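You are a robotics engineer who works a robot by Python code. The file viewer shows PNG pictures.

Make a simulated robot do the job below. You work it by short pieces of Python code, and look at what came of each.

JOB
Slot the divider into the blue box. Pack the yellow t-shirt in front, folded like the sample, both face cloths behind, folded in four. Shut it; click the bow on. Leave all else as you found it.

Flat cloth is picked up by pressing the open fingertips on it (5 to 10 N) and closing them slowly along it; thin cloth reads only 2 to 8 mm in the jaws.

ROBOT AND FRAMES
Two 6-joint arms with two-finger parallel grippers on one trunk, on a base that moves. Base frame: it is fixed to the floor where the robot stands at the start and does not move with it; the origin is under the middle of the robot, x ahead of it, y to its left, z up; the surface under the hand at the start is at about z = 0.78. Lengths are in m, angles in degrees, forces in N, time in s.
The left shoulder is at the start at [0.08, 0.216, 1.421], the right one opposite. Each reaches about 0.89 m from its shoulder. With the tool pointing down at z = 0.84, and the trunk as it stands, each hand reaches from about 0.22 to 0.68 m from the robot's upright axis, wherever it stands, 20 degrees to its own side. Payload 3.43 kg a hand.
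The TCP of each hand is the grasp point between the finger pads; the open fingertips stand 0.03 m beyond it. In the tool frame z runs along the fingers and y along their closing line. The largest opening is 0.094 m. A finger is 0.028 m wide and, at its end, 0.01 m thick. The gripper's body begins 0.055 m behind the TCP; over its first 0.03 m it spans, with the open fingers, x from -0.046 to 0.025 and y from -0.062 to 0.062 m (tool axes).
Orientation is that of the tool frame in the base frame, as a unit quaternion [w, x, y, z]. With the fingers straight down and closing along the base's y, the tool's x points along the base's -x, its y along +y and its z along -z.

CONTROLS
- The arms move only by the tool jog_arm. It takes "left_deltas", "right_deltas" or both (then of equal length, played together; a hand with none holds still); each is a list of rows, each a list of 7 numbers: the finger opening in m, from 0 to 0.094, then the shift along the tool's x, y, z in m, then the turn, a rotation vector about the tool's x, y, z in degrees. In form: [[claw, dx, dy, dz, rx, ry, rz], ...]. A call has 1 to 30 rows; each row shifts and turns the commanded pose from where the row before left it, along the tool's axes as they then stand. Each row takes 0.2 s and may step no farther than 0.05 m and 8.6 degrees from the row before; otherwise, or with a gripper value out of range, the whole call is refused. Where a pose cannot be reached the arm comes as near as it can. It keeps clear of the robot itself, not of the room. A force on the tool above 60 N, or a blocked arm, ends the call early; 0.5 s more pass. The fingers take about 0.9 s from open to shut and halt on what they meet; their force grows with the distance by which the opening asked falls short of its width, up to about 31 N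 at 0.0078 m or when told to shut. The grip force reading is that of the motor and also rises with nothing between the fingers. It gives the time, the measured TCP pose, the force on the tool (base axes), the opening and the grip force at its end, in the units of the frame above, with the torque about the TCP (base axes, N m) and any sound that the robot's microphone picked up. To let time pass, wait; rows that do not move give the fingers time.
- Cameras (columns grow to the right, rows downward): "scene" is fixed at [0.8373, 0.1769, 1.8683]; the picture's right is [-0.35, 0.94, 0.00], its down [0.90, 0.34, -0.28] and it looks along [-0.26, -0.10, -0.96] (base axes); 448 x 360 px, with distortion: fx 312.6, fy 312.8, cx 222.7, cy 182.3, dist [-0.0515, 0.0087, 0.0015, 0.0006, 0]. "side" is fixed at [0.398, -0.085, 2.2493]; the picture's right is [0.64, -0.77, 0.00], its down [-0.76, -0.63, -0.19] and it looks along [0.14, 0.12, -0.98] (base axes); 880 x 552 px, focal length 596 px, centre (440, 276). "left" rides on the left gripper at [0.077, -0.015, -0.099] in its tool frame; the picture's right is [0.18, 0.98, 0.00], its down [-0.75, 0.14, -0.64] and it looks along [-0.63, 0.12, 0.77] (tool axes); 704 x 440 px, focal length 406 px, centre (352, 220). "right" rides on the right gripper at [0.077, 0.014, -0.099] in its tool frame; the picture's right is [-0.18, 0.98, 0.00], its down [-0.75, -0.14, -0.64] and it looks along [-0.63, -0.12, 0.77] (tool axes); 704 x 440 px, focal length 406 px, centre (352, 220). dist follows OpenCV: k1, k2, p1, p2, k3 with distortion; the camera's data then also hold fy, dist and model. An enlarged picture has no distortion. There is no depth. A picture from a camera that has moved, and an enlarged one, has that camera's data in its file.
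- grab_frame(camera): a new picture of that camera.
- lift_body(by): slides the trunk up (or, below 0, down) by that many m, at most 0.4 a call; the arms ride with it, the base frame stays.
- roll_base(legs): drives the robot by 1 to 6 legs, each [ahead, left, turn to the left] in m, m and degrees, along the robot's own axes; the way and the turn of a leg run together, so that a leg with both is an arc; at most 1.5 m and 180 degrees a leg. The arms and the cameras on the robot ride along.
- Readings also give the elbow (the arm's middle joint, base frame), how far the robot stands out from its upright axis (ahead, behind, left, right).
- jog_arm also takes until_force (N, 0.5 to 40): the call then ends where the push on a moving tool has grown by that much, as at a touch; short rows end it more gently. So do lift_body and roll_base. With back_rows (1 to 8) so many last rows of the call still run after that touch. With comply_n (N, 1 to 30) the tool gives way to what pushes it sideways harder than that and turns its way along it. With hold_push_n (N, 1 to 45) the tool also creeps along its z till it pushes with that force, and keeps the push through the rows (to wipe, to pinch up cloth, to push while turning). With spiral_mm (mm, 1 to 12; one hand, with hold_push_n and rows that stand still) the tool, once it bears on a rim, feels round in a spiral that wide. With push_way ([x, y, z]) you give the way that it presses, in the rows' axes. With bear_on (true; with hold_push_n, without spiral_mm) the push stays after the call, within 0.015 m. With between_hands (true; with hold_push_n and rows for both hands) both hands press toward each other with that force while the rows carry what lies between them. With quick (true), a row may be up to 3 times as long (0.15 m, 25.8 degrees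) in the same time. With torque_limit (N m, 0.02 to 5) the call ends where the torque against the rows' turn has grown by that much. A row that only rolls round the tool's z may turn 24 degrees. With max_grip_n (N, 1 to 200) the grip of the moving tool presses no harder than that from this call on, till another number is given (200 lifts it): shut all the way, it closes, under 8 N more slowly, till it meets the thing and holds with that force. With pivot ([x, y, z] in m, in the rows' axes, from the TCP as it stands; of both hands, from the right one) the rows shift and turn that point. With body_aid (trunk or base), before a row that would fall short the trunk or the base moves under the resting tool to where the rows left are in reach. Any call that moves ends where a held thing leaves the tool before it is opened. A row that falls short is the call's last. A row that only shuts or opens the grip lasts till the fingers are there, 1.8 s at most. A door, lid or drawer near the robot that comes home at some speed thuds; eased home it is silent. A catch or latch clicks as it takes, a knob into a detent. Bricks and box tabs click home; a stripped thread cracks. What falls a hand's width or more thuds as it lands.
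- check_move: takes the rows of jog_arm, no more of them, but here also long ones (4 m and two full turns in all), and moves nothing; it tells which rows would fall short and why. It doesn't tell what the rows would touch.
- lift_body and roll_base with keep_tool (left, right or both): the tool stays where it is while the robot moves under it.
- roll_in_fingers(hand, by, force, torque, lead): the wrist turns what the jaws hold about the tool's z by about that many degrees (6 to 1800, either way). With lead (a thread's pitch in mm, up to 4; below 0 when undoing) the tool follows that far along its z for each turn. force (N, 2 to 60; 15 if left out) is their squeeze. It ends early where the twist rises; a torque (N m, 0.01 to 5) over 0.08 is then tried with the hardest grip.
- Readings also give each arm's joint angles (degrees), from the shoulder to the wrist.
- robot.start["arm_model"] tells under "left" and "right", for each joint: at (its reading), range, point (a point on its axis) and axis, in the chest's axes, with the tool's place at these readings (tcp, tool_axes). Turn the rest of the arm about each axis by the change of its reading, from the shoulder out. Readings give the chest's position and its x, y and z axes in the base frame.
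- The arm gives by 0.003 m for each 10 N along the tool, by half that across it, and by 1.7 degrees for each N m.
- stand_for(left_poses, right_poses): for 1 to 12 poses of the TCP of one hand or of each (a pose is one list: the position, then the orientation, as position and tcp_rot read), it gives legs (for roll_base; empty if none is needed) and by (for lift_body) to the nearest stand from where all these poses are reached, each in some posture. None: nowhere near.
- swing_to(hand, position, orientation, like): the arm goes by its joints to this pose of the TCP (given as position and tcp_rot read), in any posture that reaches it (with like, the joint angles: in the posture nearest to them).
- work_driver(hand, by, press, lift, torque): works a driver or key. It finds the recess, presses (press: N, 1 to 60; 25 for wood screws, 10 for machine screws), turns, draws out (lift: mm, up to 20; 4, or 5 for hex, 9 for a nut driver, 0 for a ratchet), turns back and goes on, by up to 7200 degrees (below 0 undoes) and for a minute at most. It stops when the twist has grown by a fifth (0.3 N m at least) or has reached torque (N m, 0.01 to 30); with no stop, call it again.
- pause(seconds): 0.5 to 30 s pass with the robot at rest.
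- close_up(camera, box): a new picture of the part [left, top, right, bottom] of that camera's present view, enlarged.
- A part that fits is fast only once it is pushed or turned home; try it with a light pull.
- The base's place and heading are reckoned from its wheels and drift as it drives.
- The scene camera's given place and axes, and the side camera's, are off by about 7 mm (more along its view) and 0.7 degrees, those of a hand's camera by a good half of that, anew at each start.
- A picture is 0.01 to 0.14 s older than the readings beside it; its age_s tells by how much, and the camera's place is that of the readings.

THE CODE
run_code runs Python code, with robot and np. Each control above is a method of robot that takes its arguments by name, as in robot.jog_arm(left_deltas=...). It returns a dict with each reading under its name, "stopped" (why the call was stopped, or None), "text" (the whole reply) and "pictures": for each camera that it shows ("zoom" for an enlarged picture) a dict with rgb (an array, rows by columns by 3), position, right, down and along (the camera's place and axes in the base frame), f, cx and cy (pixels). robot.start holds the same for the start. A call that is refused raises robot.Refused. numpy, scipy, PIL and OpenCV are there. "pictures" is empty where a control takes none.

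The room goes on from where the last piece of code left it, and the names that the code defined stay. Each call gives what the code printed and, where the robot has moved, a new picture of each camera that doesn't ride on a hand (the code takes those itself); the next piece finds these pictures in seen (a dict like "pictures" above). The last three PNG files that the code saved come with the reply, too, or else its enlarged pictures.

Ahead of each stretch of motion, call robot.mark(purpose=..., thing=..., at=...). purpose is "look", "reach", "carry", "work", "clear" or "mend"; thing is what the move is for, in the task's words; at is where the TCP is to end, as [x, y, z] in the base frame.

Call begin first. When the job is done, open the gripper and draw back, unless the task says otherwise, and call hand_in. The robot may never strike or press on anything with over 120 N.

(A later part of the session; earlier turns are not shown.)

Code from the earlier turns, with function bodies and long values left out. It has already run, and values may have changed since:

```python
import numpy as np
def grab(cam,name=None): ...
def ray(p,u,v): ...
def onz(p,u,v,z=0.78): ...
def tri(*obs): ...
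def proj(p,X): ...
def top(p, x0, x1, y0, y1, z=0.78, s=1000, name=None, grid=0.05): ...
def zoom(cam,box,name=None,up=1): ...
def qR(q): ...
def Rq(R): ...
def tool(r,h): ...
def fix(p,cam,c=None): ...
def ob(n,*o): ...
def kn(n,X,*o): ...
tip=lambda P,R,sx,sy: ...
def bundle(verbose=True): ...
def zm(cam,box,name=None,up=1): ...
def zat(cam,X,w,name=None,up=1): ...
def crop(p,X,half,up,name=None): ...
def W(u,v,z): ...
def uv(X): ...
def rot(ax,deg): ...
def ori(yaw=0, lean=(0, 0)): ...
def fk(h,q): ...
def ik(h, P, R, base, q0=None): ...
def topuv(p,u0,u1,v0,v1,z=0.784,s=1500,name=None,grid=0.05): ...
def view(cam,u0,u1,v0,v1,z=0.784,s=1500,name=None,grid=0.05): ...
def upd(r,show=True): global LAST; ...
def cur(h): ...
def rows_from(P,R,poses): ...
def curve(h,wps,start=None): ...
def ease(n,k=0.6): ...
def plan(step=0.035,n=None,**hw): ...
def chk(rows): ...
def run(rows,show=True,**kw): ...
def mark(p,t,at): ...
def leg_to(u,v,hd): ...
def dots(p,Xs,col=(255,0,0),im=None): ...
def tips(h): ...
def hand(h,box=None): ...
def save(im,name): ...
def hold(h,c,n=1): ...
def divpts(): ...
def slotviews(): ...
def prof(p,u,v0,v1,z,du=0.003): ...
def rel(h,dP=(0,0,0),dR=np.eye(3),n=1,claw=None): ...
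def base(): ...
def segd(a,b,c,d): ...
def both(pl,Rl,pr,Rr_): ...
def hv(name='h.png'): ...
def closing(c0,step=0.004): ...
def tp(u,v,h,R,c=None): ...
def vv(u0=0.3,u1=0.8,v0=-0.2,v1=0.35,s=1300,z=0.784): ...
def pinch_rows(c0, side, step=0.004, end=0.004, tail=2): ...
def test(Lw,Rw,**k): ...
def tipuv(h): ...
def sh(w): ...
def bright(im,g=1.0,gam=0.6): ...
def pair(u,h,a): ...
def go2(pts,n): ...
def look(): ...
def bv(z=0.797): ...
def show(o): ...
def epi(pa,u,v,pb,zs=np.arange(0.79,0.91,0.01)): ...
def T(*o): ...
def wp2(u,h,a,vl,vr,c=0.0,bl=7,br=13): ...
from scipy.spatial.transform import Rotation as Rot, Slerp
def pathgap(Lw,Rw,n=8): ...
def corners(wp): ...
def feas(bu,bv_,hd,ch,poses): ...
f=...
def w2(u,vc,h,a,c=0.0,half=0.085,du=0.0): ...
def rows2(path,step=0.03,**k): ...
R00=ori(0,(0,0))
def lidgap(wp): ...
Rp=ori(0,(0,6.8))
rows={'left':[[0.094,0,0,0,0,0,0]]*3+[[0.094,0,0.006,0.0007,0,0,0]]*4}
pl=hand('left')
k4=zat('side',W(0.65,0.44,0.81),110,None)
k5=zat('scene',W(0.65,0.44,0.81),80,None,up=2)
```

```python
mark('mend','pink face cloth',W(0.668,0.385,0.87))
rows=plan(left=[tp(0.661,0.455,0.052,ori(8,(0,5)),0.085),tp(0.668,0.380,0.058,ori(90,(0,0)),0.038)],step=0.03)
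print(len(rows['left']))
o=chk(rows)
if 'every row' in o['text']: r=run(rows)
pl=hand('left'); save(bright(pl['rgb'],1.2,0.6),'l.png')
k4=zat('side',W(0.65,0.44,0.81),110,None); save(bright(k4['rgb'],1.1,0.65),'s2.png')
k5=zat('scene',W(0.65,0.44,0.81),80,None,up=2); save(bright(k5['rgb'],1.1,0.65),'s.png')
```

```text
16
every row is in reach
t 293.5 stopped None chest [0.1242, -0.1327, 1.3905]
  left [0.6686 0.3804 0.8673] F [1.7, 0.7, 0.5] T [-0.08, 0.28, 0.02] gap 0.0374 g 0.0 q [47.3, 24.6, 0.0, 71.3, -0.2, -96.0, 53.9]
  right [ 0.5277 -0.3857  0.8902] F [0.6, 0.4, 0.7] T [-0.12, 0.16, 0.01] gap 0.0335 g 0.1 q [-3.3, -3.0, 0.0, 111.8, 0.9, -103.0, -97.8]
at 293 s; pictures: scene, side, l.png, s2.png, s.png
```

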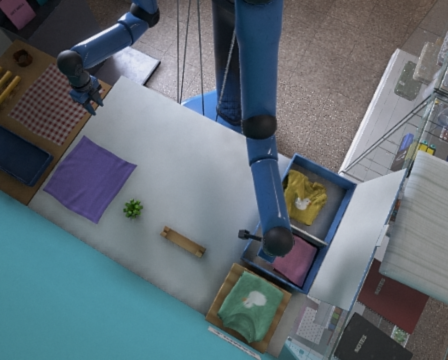

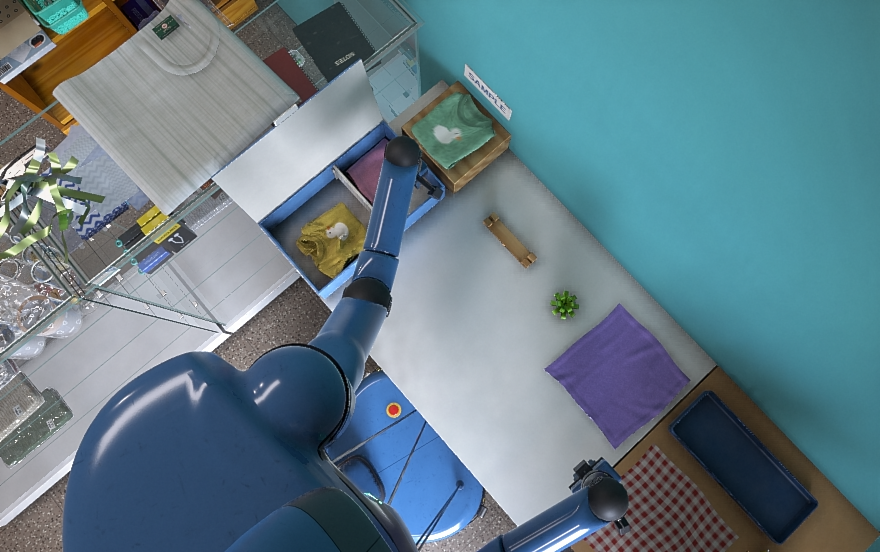

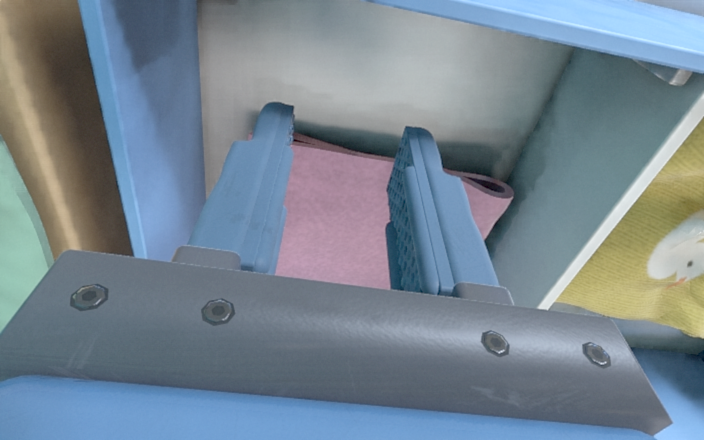

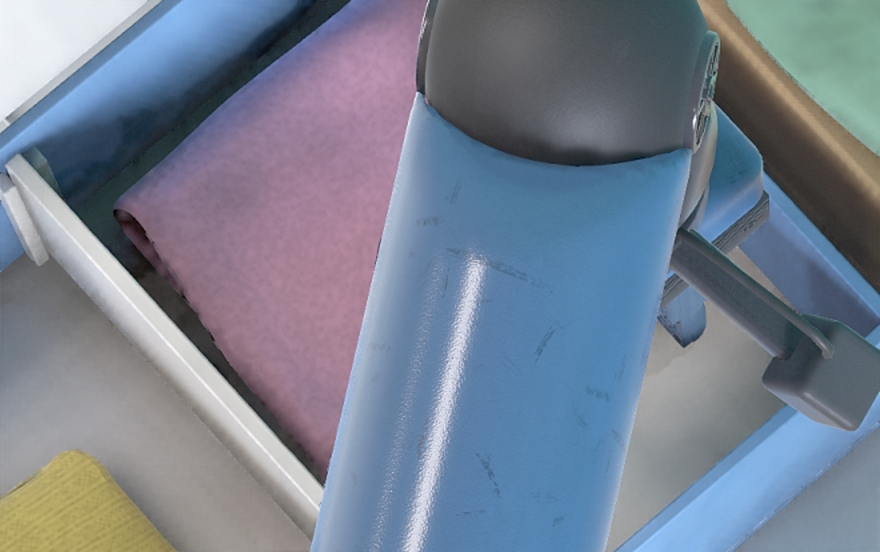

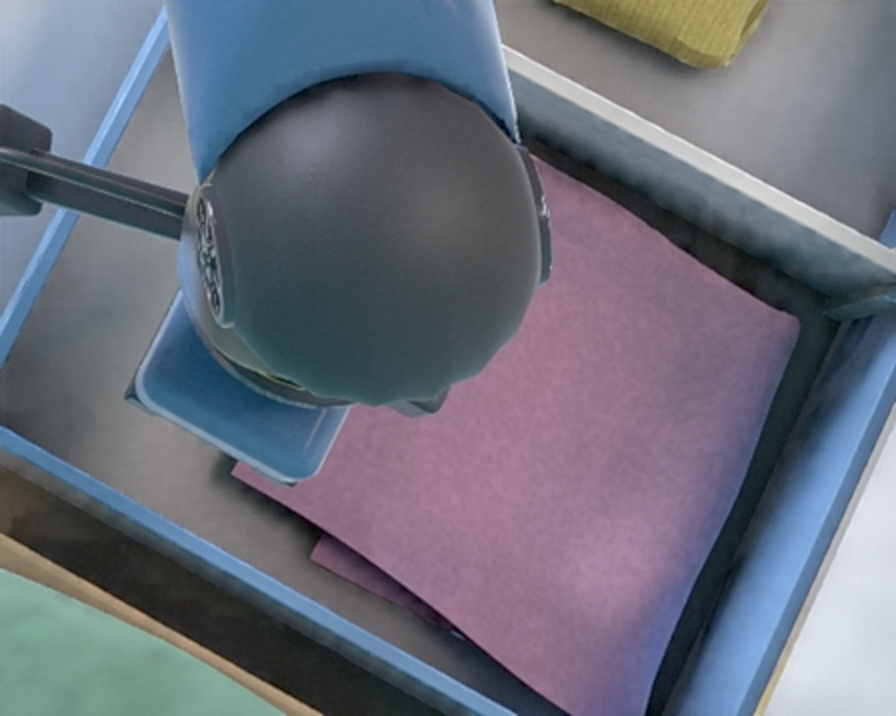

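```python
E=[uv(onz(pl,*p,0.794)).round(4) for p in [(297,143),(345,152),(392,160),(512,196)]]; print(E)
ve=np.interp(0.668,[e[0] for e in E][::-1],[e[1] for e in E][::-1]); print(ve)
R90=ori(90,(0,0))
mark('mend','pink face cloth',W(0.674,ve+0.004,0.823))
rows=plan(left=[tp(0.667,ve+0.002,0.032,R90,0.038),tp(0.667,ve+0.004,0.016,R90,0.038)],step=0.018)
r=run(rows,show=False)
rows={'left':[[0.038,0,0,0,0,0,0]]*4+f(pinch_rows(0.038,-0.7))}
r=run(rows,hold_push_n=8)
print(tipuv('left'))
pl=hand('left'); save(bright(pl['rgb'],1.2,0.6),'l.png')
k4=zat('side',W(0.65,0.44,0.81),110,None); save(bright(k4['rgb'],1.1,0.65),'s2.png')
k5=zat('scene',W(0.65,0.44,0.81),80,None,up=2); save(bright(k5['rgb'],1.1,0.65),'s.png')
```

```text
[array([0.6875, 0.4053, 0.794 ]), array([0.6641, 0.4059, 0.794 ]), array([0.6404, 0.4061, 0.794 ]), array([0.5722, 0.4159, 0.794 ])]
0.4058
t 297.4 stopped None chest [0.1225, -0.1333, 1.3904]
  left [0.6777 0.4102 0.8246] F [-1.9, 0.4, 8.3] T [0.0, 0.14, 0.0] gap 0.009 g 30.9 q [49.3, 31.0, 0.0, 53.0, -0.2, -84.0, 51.7]
  right [ 0.5268 -0.3863  0.8905] F [1.0, 0.7, 0.6] T [-0.14, 0.19, -0.08] gap 0.0335 g 0.0 q [-3.3, -3.0, 0.0, 111.8, 0.9, -103.0, -97.8]
[0.6777 0.4102 0.7946]
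at 297 s; pictures: scene, side, l.png, s2.png, s.png
```

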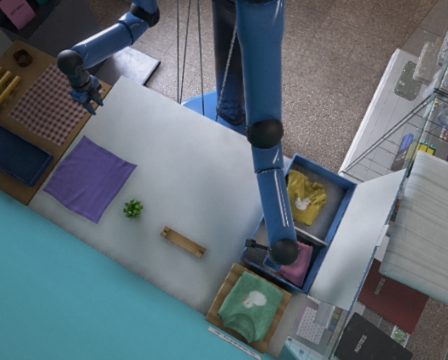

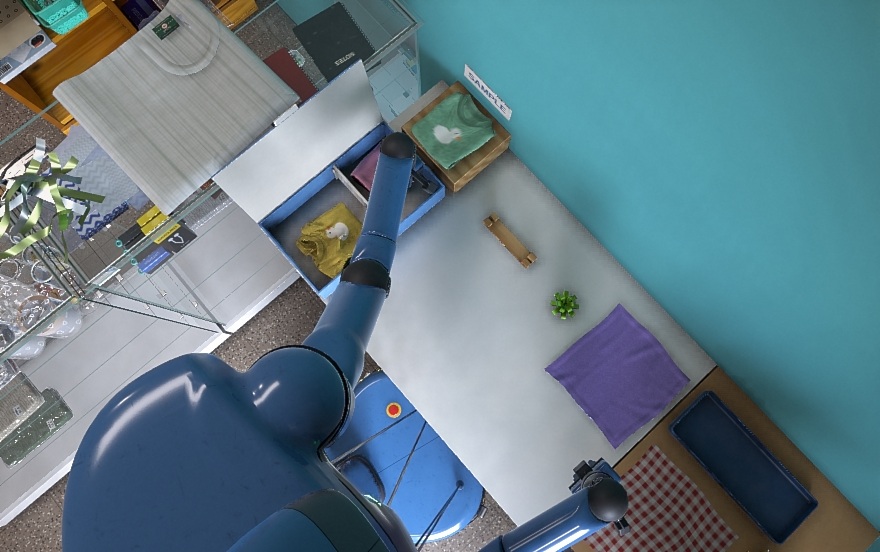

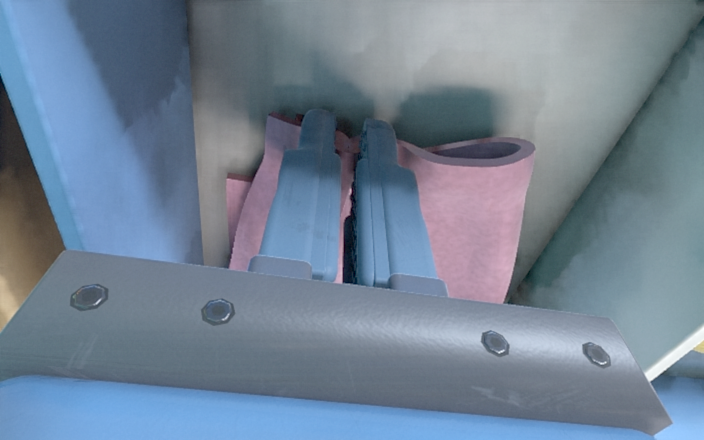

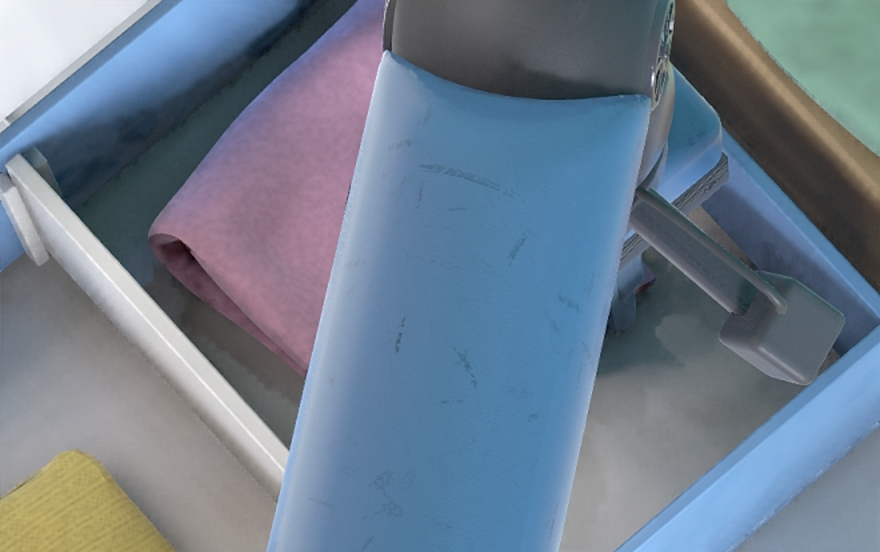

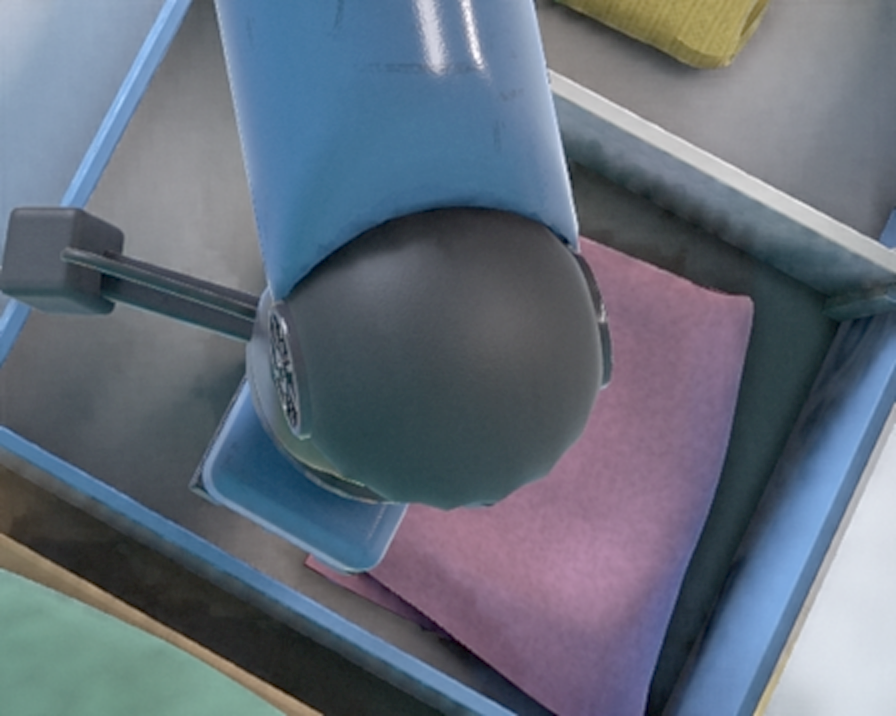

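```python
mark('mend','pink face cloth',W(0.678,0.445,0.852))
rows=plan(left=[tp(0.678,0.417,0.040,R90,0.0),tp(0.678,0.445,0.044,R90,0.0)],step=0.012)
r=run(rows)
pl=hand('left'); save(bright(pl['rgb'],1.2,0.6),'l.png')
k4=zat('side',W(0.65,0.44,0.81),110,None); save(bright(k4['rgb'],1.1,0.65),'s2.png')
k5=zat('scene',W(0.65,0.44,0.81),80,None,up=2); save(bright(k5['rgb'],1.1,0.65),'s.png')
```

```text
t 298.9 stopped None chest [0.124, -0.1326, 1.3904]
  left [0.6786 0.445  0.8507] F [1.4, 0.2, 0.7] T [0.06, 0.03, -0.11] gap 0.0086 g 30.6 q [52.2, 35.0, 0.0, 51.1, 0.1, -86.1, 48.7]
  right [ 0.5276 -0.3857  0.8904] F [0.5, 0.5, 0.1] T [-0.09, 0.12, -0.09] gap 0.0335 g 0.0 q [-3.3, -3.0, 0.0, 111.8, 0.9, -103.0, -97.8]
at 299 s; pictures: scene, side, l.png, s2.png, s.png
```

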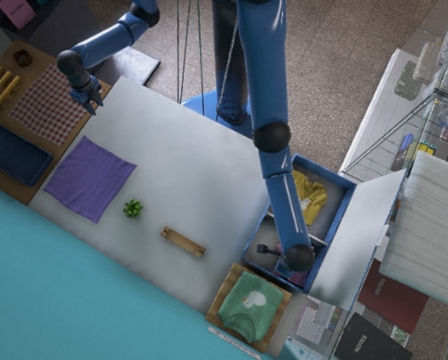

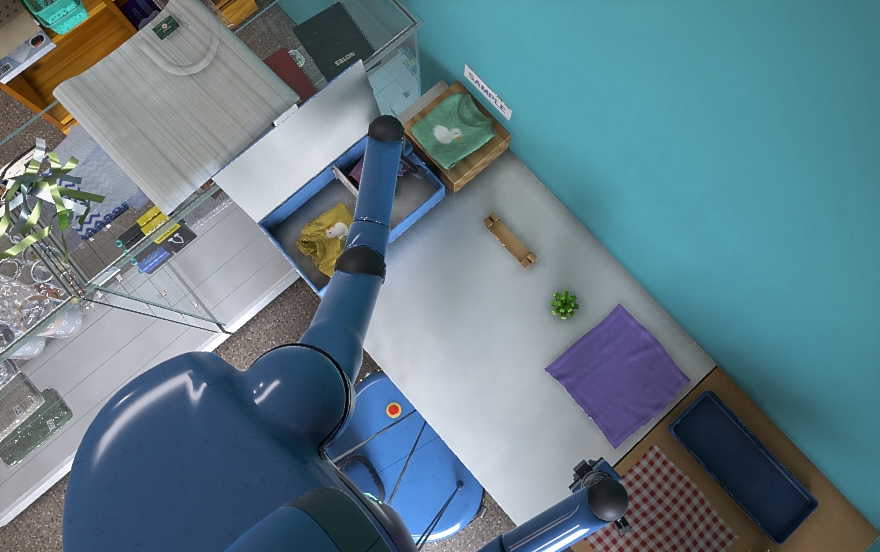

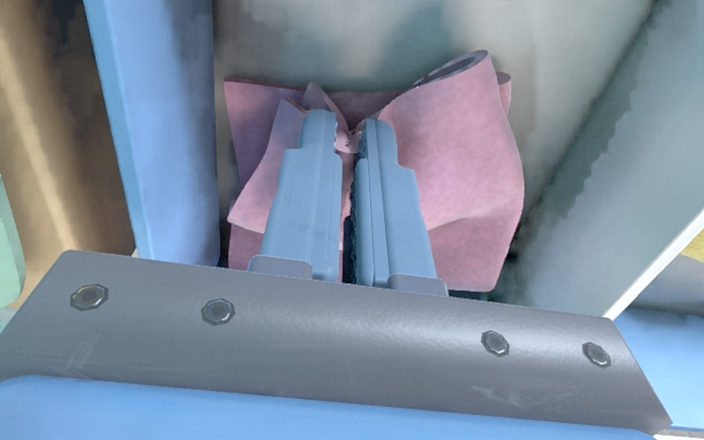

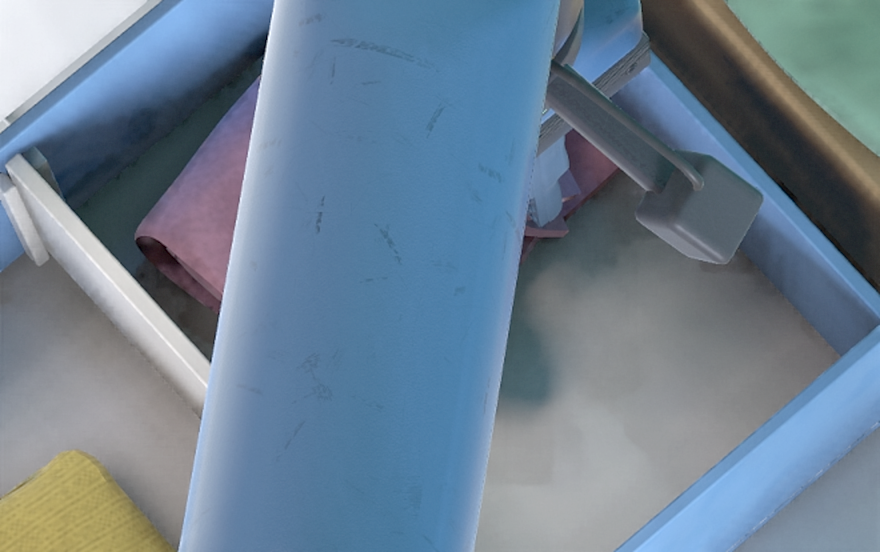

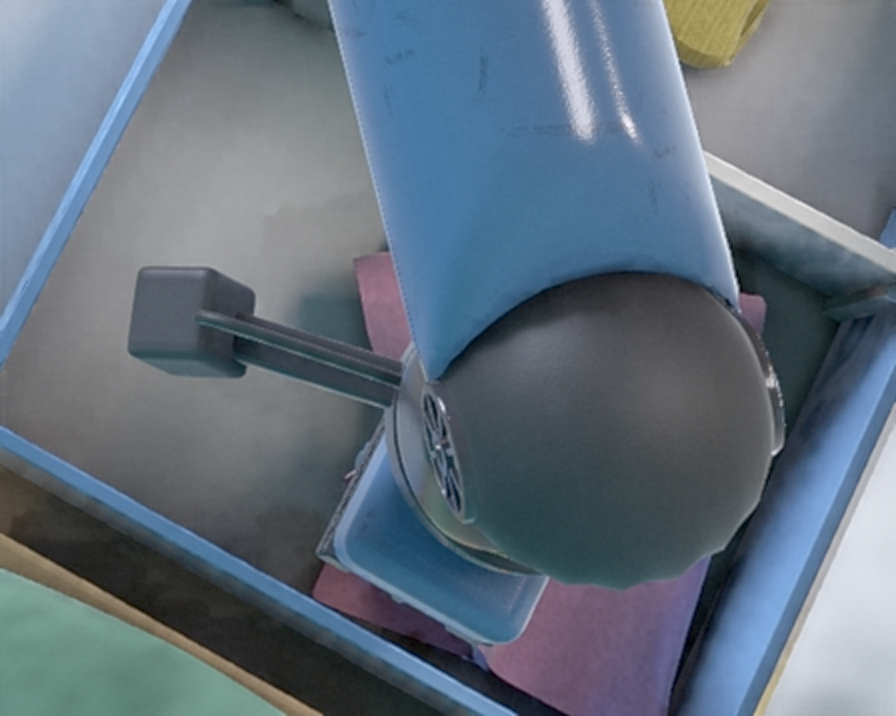

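```python
print('low far',uv(onz(pl,224,80,0.792)).round(4),'low mid',uv(onz(pl,360,92,0.793)).round(4),'low near',uv(onz(pl,510,75,0.795)).round(4))
print('top near',T((pl,487,52),(k5,355,258)))
print('top far1',T((pl,311,83),(k4,568,235)),'top far2',T((pl,282,99),(k4,580,195)))
print('fold near',T((k4,137,240),(k5,765,297)),uv(onz(pl,492,290,0.806)).round(4))
k2=zm('left',[200,20,560,250],None); save(bright(k2['rgb'],1.2,0.6),'l.png')
print(tipuv('left'))
```

```text
low far [0.7283 0.4382 0.792 ] low mid [0.6747 0.4329 0.793 ] low near [0.6195 0.415  0.795 ]
top near (array([0.6362, 0.405 , 0.8082]), array([0.0004, 0.0004]))
top far1 (array([0.6938, 0.4319, 0.7919]), array([0.0014, 0.0014])) top far2 (array([0.7028, 0.4343, 0.8068]), array([0.0013, 0.0013]))
fold near (array([0.5868, 0.5172, 0.8039]), array([0.001, 0.001])) [0.5844 0.523  0.806 ]
[0.6786 0.4449 0.8207]
at 299 s; pictures: l.png
```

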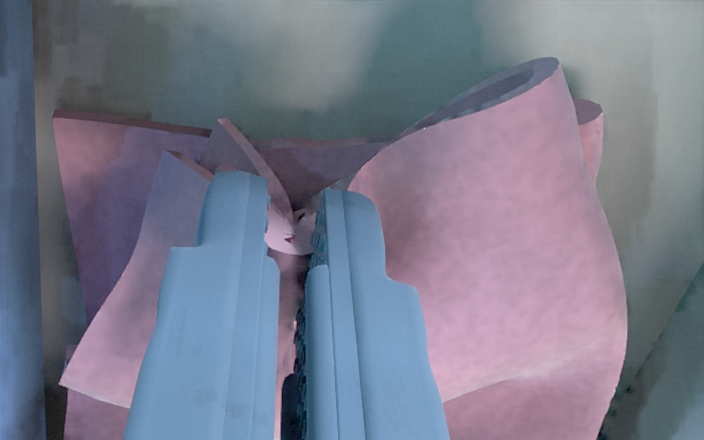

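```python
mark('mend','pink face cloth',W(0.675,0.395,0.832))
rows=plan(left=[tp(0.696,0.445,0.047,ori(98,(0,0)),0.0),tp(0.688,0.443,0.036,ori(101,(0,0)),0.0),tp(0.683,0.442,0.023,ori(102,(0,0)),0.0)],step=0.012)
r=run(rows,show=False)
pl0=hand('left'); save(bright(pl0['rgb'],1.2,0.6),'l0.png')
P0,R0=cur('left')
# drag in tool axes: -v by 0.045, -u by 0.008, turn back 8 deg
d=W(0.675,0.397,0)-W(0.683,0.442,0); 
n=5; rr=[]; Rc=R0.copy()
for i in range(n):
    dt=Rc.T@(d/n); rr.append([0.0,float(dt[0]),float(dt[1]),0.0,0,0,1.6]); Rc=Rc@Rot.from_rotvec([0,0,np.radians(1.6)]).as_matrix()
r=run({'left':[[0.0,0,0,0,0,0,0]]*3+rr},hold_push_n=5)
print(tipuv('left'))
pl=hand('left'); save(bright(pl['rgb'],1.2,0.6),'l.png')
k5=zat('scene',W(0.65,0.44,0.81),80,None,up=2); save(bright(k5['rgb'],1.1,0.65),'s.png')
```

```text
t 302.4 stopped None chest [0.1236, -0.1329, 1.3905]
  left [0.6749 0.3968 0.8327] F [2.0, 1.7, 4.2] T [0.04, 0.33, 0.04] gap 0.0086 g 29.9 q [48.4, 28.1, 0.0, 59.4, 0.0, -87.5, 57.5]
  right [ 0.5273 -0.386   0.8903] F [0.5, 0.5, 0.2] T [-0.09, 0.11, -0.08] gap 0.0335 g 0.1 q [-3.3, -3.0, 0.0, 111.8, 0.8, -103.0, -97.8]
[0.675  0.3968 0.8027]
at 303 s; pictures: scene, side, l0.png, l.png, s.png
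```

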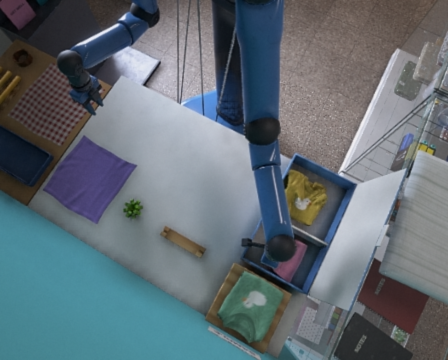

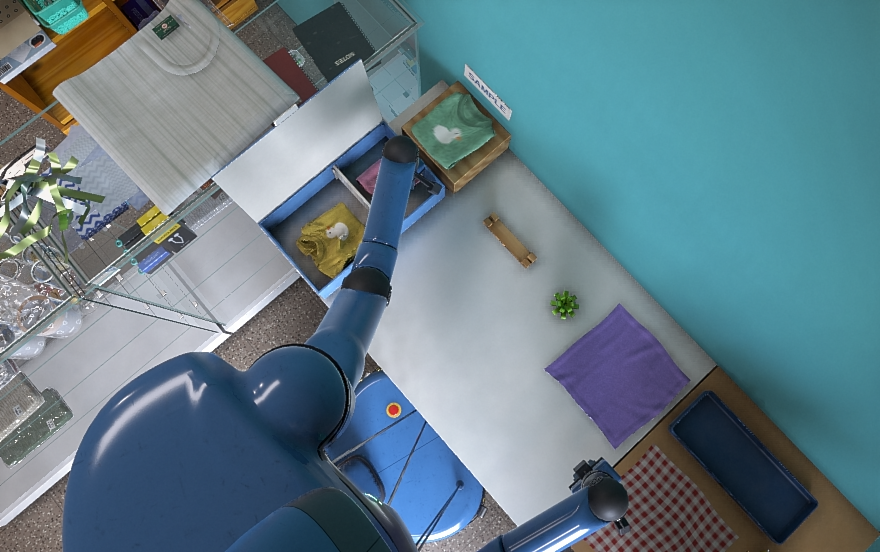

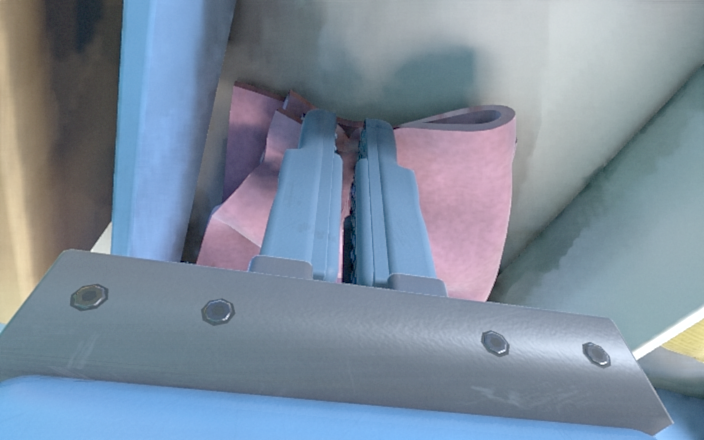

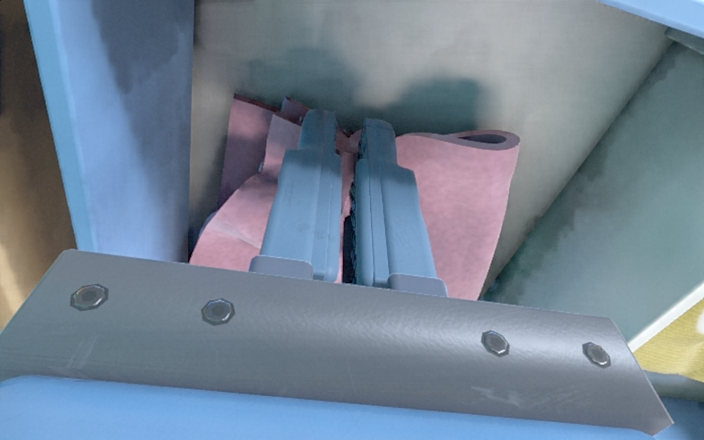

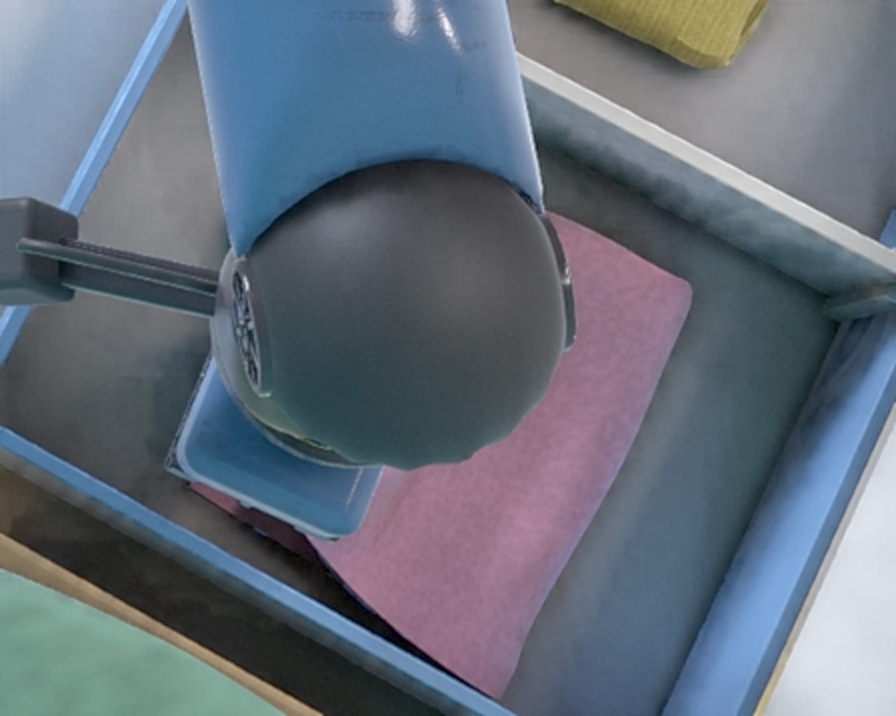

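```python
mark('clear','pink face cloth',W(0.66,0.37,0.90))
r=run({'left':[[0.044,0,0,-0.002,0,0,0]]},show=False)
rows=plan(left=[tp(0.675,0.395,0.05,ori(94,(0,0)),0.044),tp(0.66,0.355,0.11,ori(80,(0,0)),0.044)],step=0.03)
r=run(rows)
pl=hand('left'); save(bright(pl['rgb'],1.2,0.6),'l.png')
k4=zat('side',W(0.65,0.44,0.81),110,None); save(bright(k4['rgb'],1.1,0.65),'s2.png')
k5=zat('scene',W(0.65,0.44,0.81),80,None,up=2); save(bright(k5['rgb'],1.1,0.65),'s.png')
```

```text
t 307.7 stopped None chest [0.1239, -0.1327, 1.3904]
  left [0.6601 0.3544 0.9192] F [2.8, -0.2, 0.4] T [0.18, 0.43, -0.04] gap 0.0436 g 0.2 q [45.3, 21.4, 0.0, 85.6, -0.3, -106.8, 139.7]
  right [ 0.5276 -0.3858  0.8903] F [0.4, 0.4, 0.2] T [-0.08, 0.11, -0.08] gap 0.0335 g 0.1 q [-3.3, -3.0, 0.0, 111.8, 0.8, -103.0, -97.8]
at 308 s; pictures: scene, side, l.png, s2.png, s.png
```

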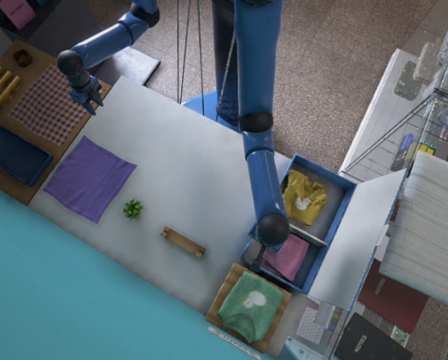

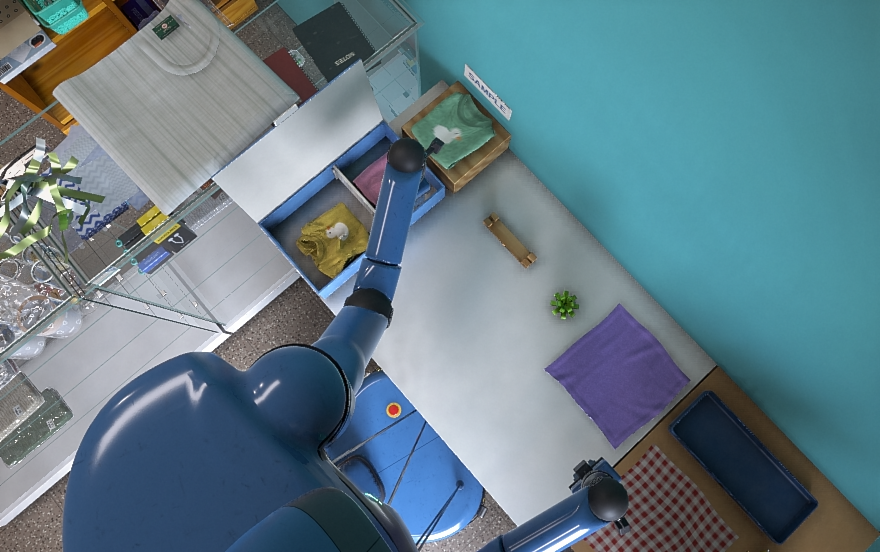

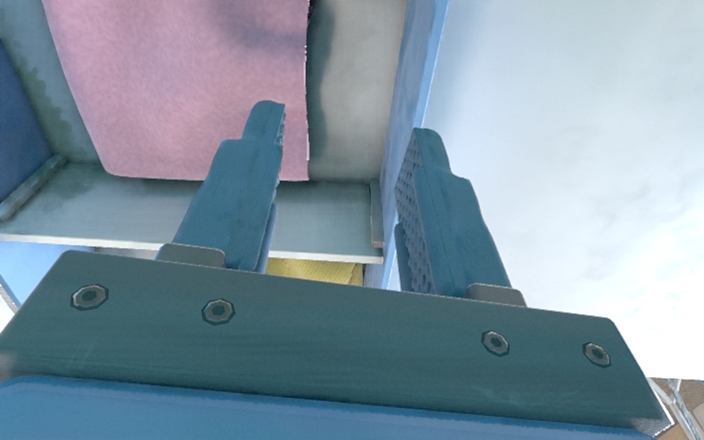

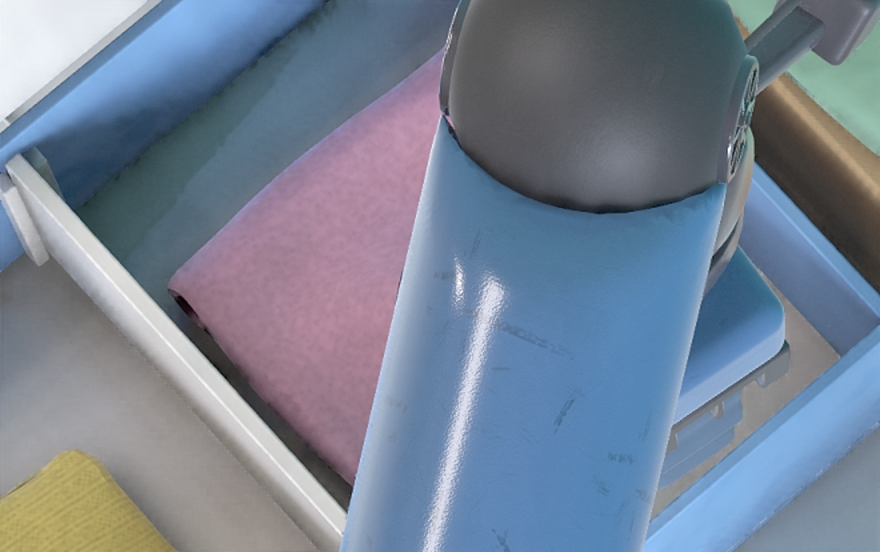

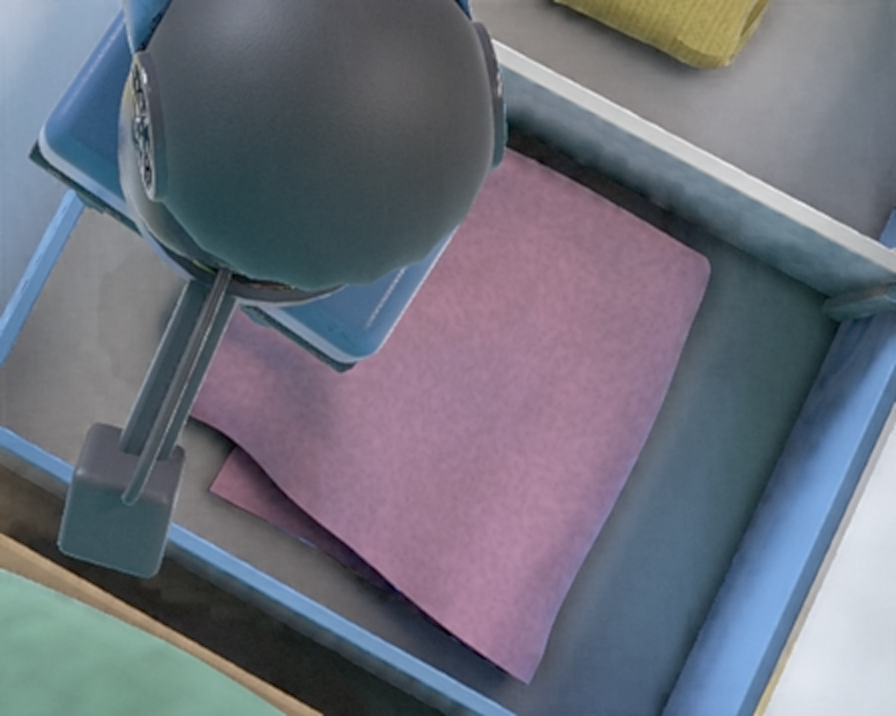

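```python
import types,builtins
mine=set('pr pl ps k1 k2 k3 k4 k5 o rows r f g k kk c cu m path ww Lw Rw L2 poses leg C E ve vc T show epi d n rr Rc P0 R0 Rp RP RL RR Rg A B X z e h x a b yaw wp R Pl Rl hd ch bv_ pt pS ks r1 o2 t w'.split())
import dis
for name,fn in list(globals().items()):
    if isinstance(fn,types.FunctionType) and fn.__code__.co_filename.startswith('code'):
        gl=set()
        def walk(co):
            for ins in dis.get_instructions(co):
                if ins.opname=='LOAD_GLOBAL': gl.add(ins.argval)
            for cc in co.co_consts:
                if isinstance(cc,types.CodeType): walk(cc)
        walk(fn.__code__)
        if gl&mine: print(name,fn.__code__.co_filename,gl&mine)
print(R00.round(4)); print(ori(0).round(4))
```

```text
ori code14 {'R0'}
[[-0.9891  0.1469  0.    ]
 [ 0.1469  0.9891  0.    ]
 [ 0.      0.     -1.    ]]
[[-0.0823 -0.9966  0.0012]
 [-0.9966  0.0823 -0.0016]
 [ 0.0015 -0.0014 -1.    ]]
at 308 s; pictures: none, as the robot has not moved
```

```python
R0=np.diag([-1.0,1.0,-1.0])
print(np.abs(ori(0)-R00).max(), np.abs(ori(90,(0,0))-R90).max())
k5=zat('scene',W(0.65,0.44,0.81),80,None,up=2)
print('low far',uv(onz(k5,210,490,0.789)).round(4),'top far',uv(onz(k5,190,416,0.797)).round(4),'fold far',uv(onz(k5,528,683,0.806)).round(4),'fold near',uv(onz(k5,708,262,0.803)).round(4))
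print('top near',uv(onz(pl,308,180,0.803)).round(4),'fold near',uv(onz(pl,106,174,0.803)).round(4))
kb=zat('scene',W(0.69,0.40,0.79),40,None,up=2); save(bright(kb['rgb'],1.2,0.55),'s.png')
k2=zm('left',[180,0,440,200],None); save(bright(k2['rgb'],1.2,0.6),'l.png')
```

```text
0.0 0.0
low far [0.7159 0.3988 0.789 ] top far [0.7002 0.383  0.797 ] fold far [0.7211 0.5029 0.806 ] fold near [0.5849 0.499  0.803 ]
top near [0.5873 0.3739 0.803 ] fold near [0.5811 0.5018 0.803 ]
at 308 s; pictures: s.png, l.png
```

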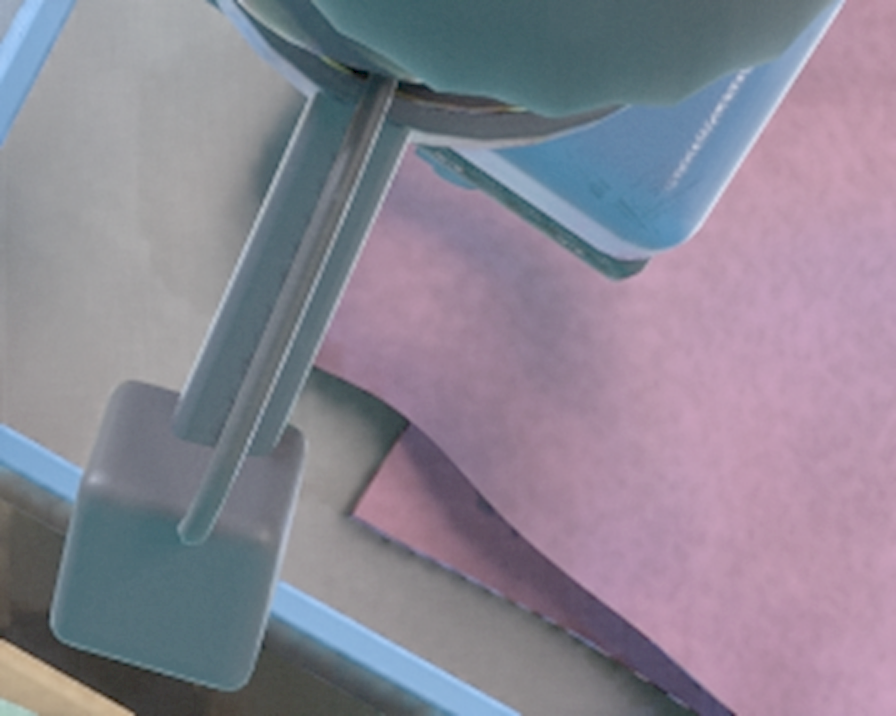

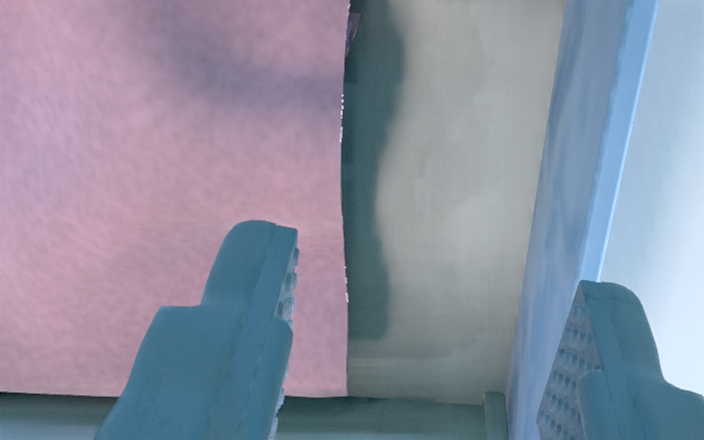

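```python
def yawof(h):
    Rm=cur(h)[1]; x_=-Rm[:,0]; return np.degrees(np.arctan2(x_[1],x_[0]))+8.45
def rows_from(h,poses_):
    Pc,Rc_=cur(h); out=[]
    for P_,R_,c_ in poses_:
        dp=Rc_.T@(P_-Pc); rv=np.degrees(Rot.from_matrix(Rc_.T@R_).as_rotvec())
        out.append([float(c_),*map(float,dp),*map(float,rv)]); Pc,Rc_=P_,R_
    return out
y0=yawof('left'); t0=tipuv('left'); print(y0,t0)
n_=8
ps_=[tp(t0[0]+(0.675-t0[0])*s_,t0[1]+(0.15-t0[1])*s_,0.11,ori(y0+(75-y0)*s_,(0,0)),0.034) for s_ in np.arange(1,n_+1)/n_]
rows={'left':rows_from('left',ps_)}
mark('reach','purple face cloth',W(0.755,-0.215,0.84))
o=chk(rows)
if 'every row' in o['text']: r=run(rows,quick=True)
k4=zat('side',W(0.65,0.44,0.81),110,None); save(bright(k4['rgb'],1.1,0.65),'s2.png')
k5=zat('scene',W(0.65,0.44,0.81),80,None,up=2); save(bright(k5['rgb'],1.1,0.65),'s.png')
```

```text
174.086370891781 [0.6601 0.3545 0.8892]
every row is in reach
t 309.7 stopped None chest [0.1239, -0.1331, 1.3904]
  left [0.6744 0.1502 0.9211] F [2.1, -0.5, -0.7] T [0.12, 0.32, 0.05] gap 0.0335 g 0.1 q [20.6, 11.7, 0.0, 100.0, 0.3, -111.8, 65.1]
  right [ 0.5275 -0.386   0.8902] F [0.6, 0.1, 0.0] T [-0.08, 0.14, -0.07] gap 0.0335 g 0.1 q [-3.3, -3.0, 0.0, 111.8, 0.8, -103.0, -97.8]
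at 310 s; pictures: scene, side, s2.png, s.png
```

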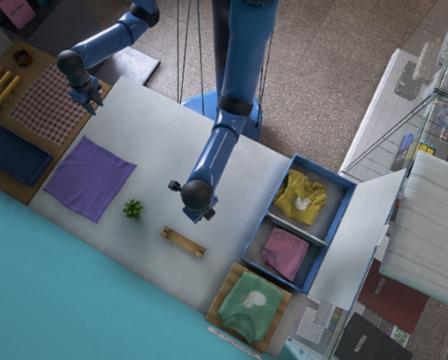

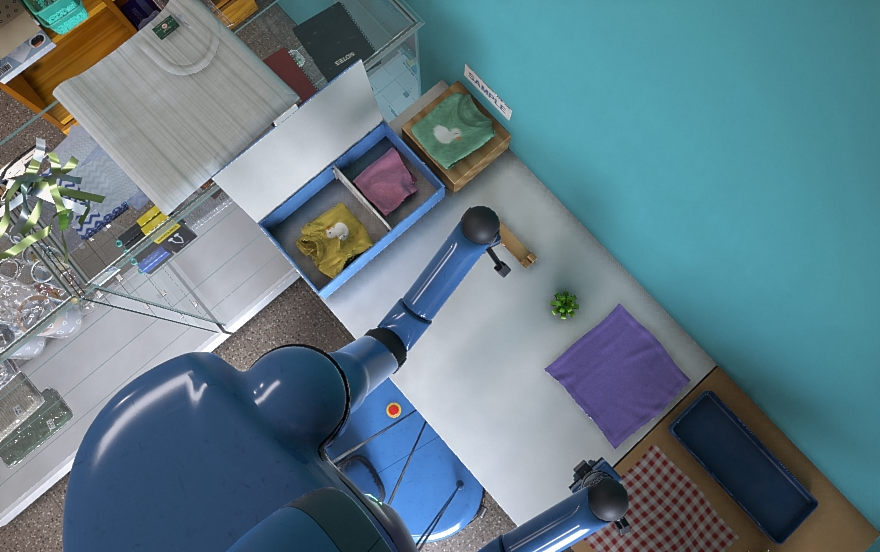

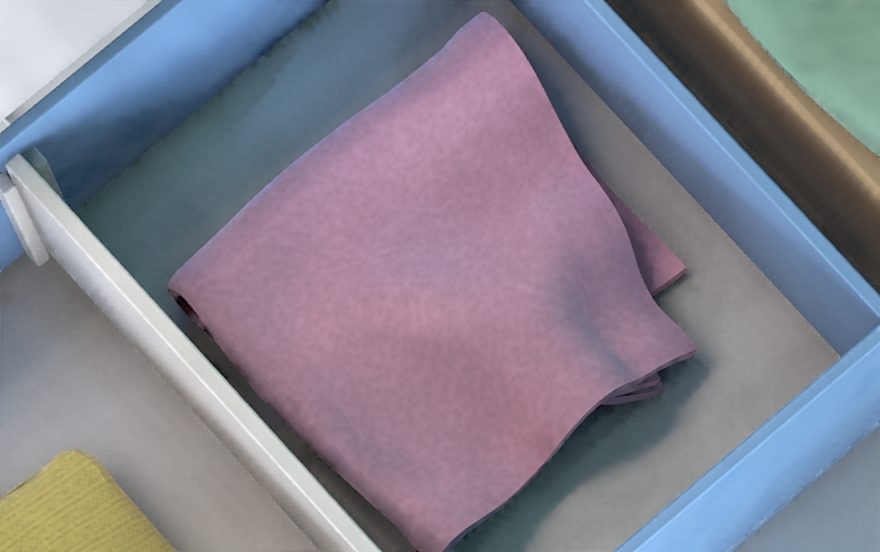

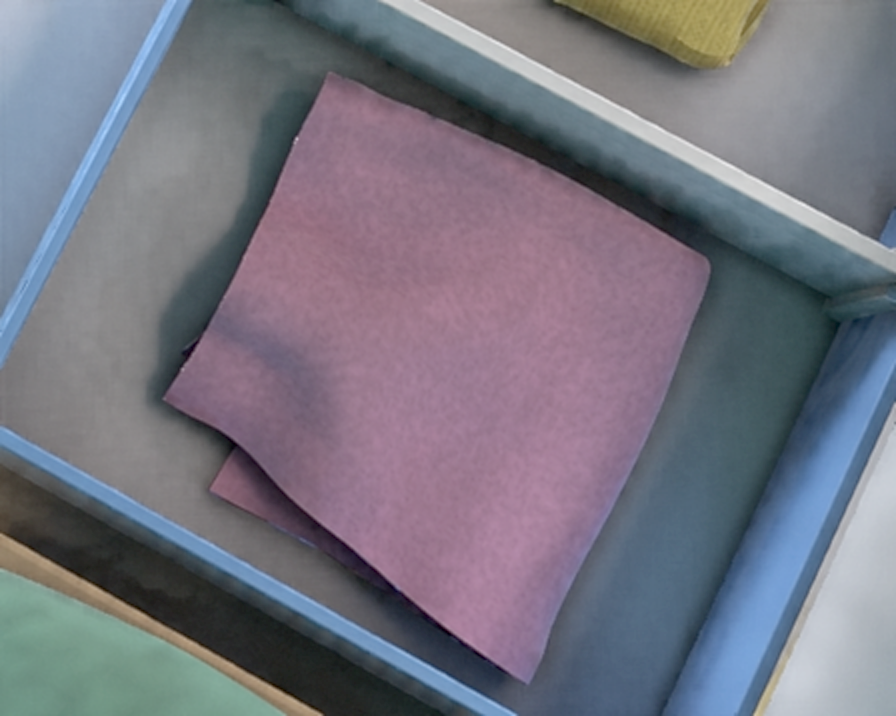

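```python
kb=zat('side',W(0.685,0.383,0.793),36,None); save(bright(kb['rgb'],1.3,0.55),'s2.png')
kc=zat('scene',W(0.685,0.383,0.793),28,None,up=2); save(bright(kc['rgb'],1.3,0.55),'s.png')
print('C1',T((k5,163,400),(k4,696,351)),'C4',T((k5,210,490),(k4,687,269)))
print('C2 bend',uv(onz(k4,662,385,0.792)).round(4),uv(onz(k4,603,404,0.789)).round(4))
pl=hand('left'); 
kd=zat('left',W(0.685,0.383,0.793),110,None); save(bright(kd['rgb'],1.3,0.55),'l.png'); print(proj(pl,W(0.685,0.383,0.793)))
```

```text
C1 (array([0.699 , 0.3747, 0.7887]), array([0.0003, 0.0003])) C4 (array([0.7156, 0.3991, 0.7841]), array([0.0002, 0.0002]))
C2 bend [0.6825 0.3728 0.792 ] [0.6649 0.3813 0.789 ]
[358.7413 319.9398]
at 310 s; pictures: s2.png, s.png, l.png
```

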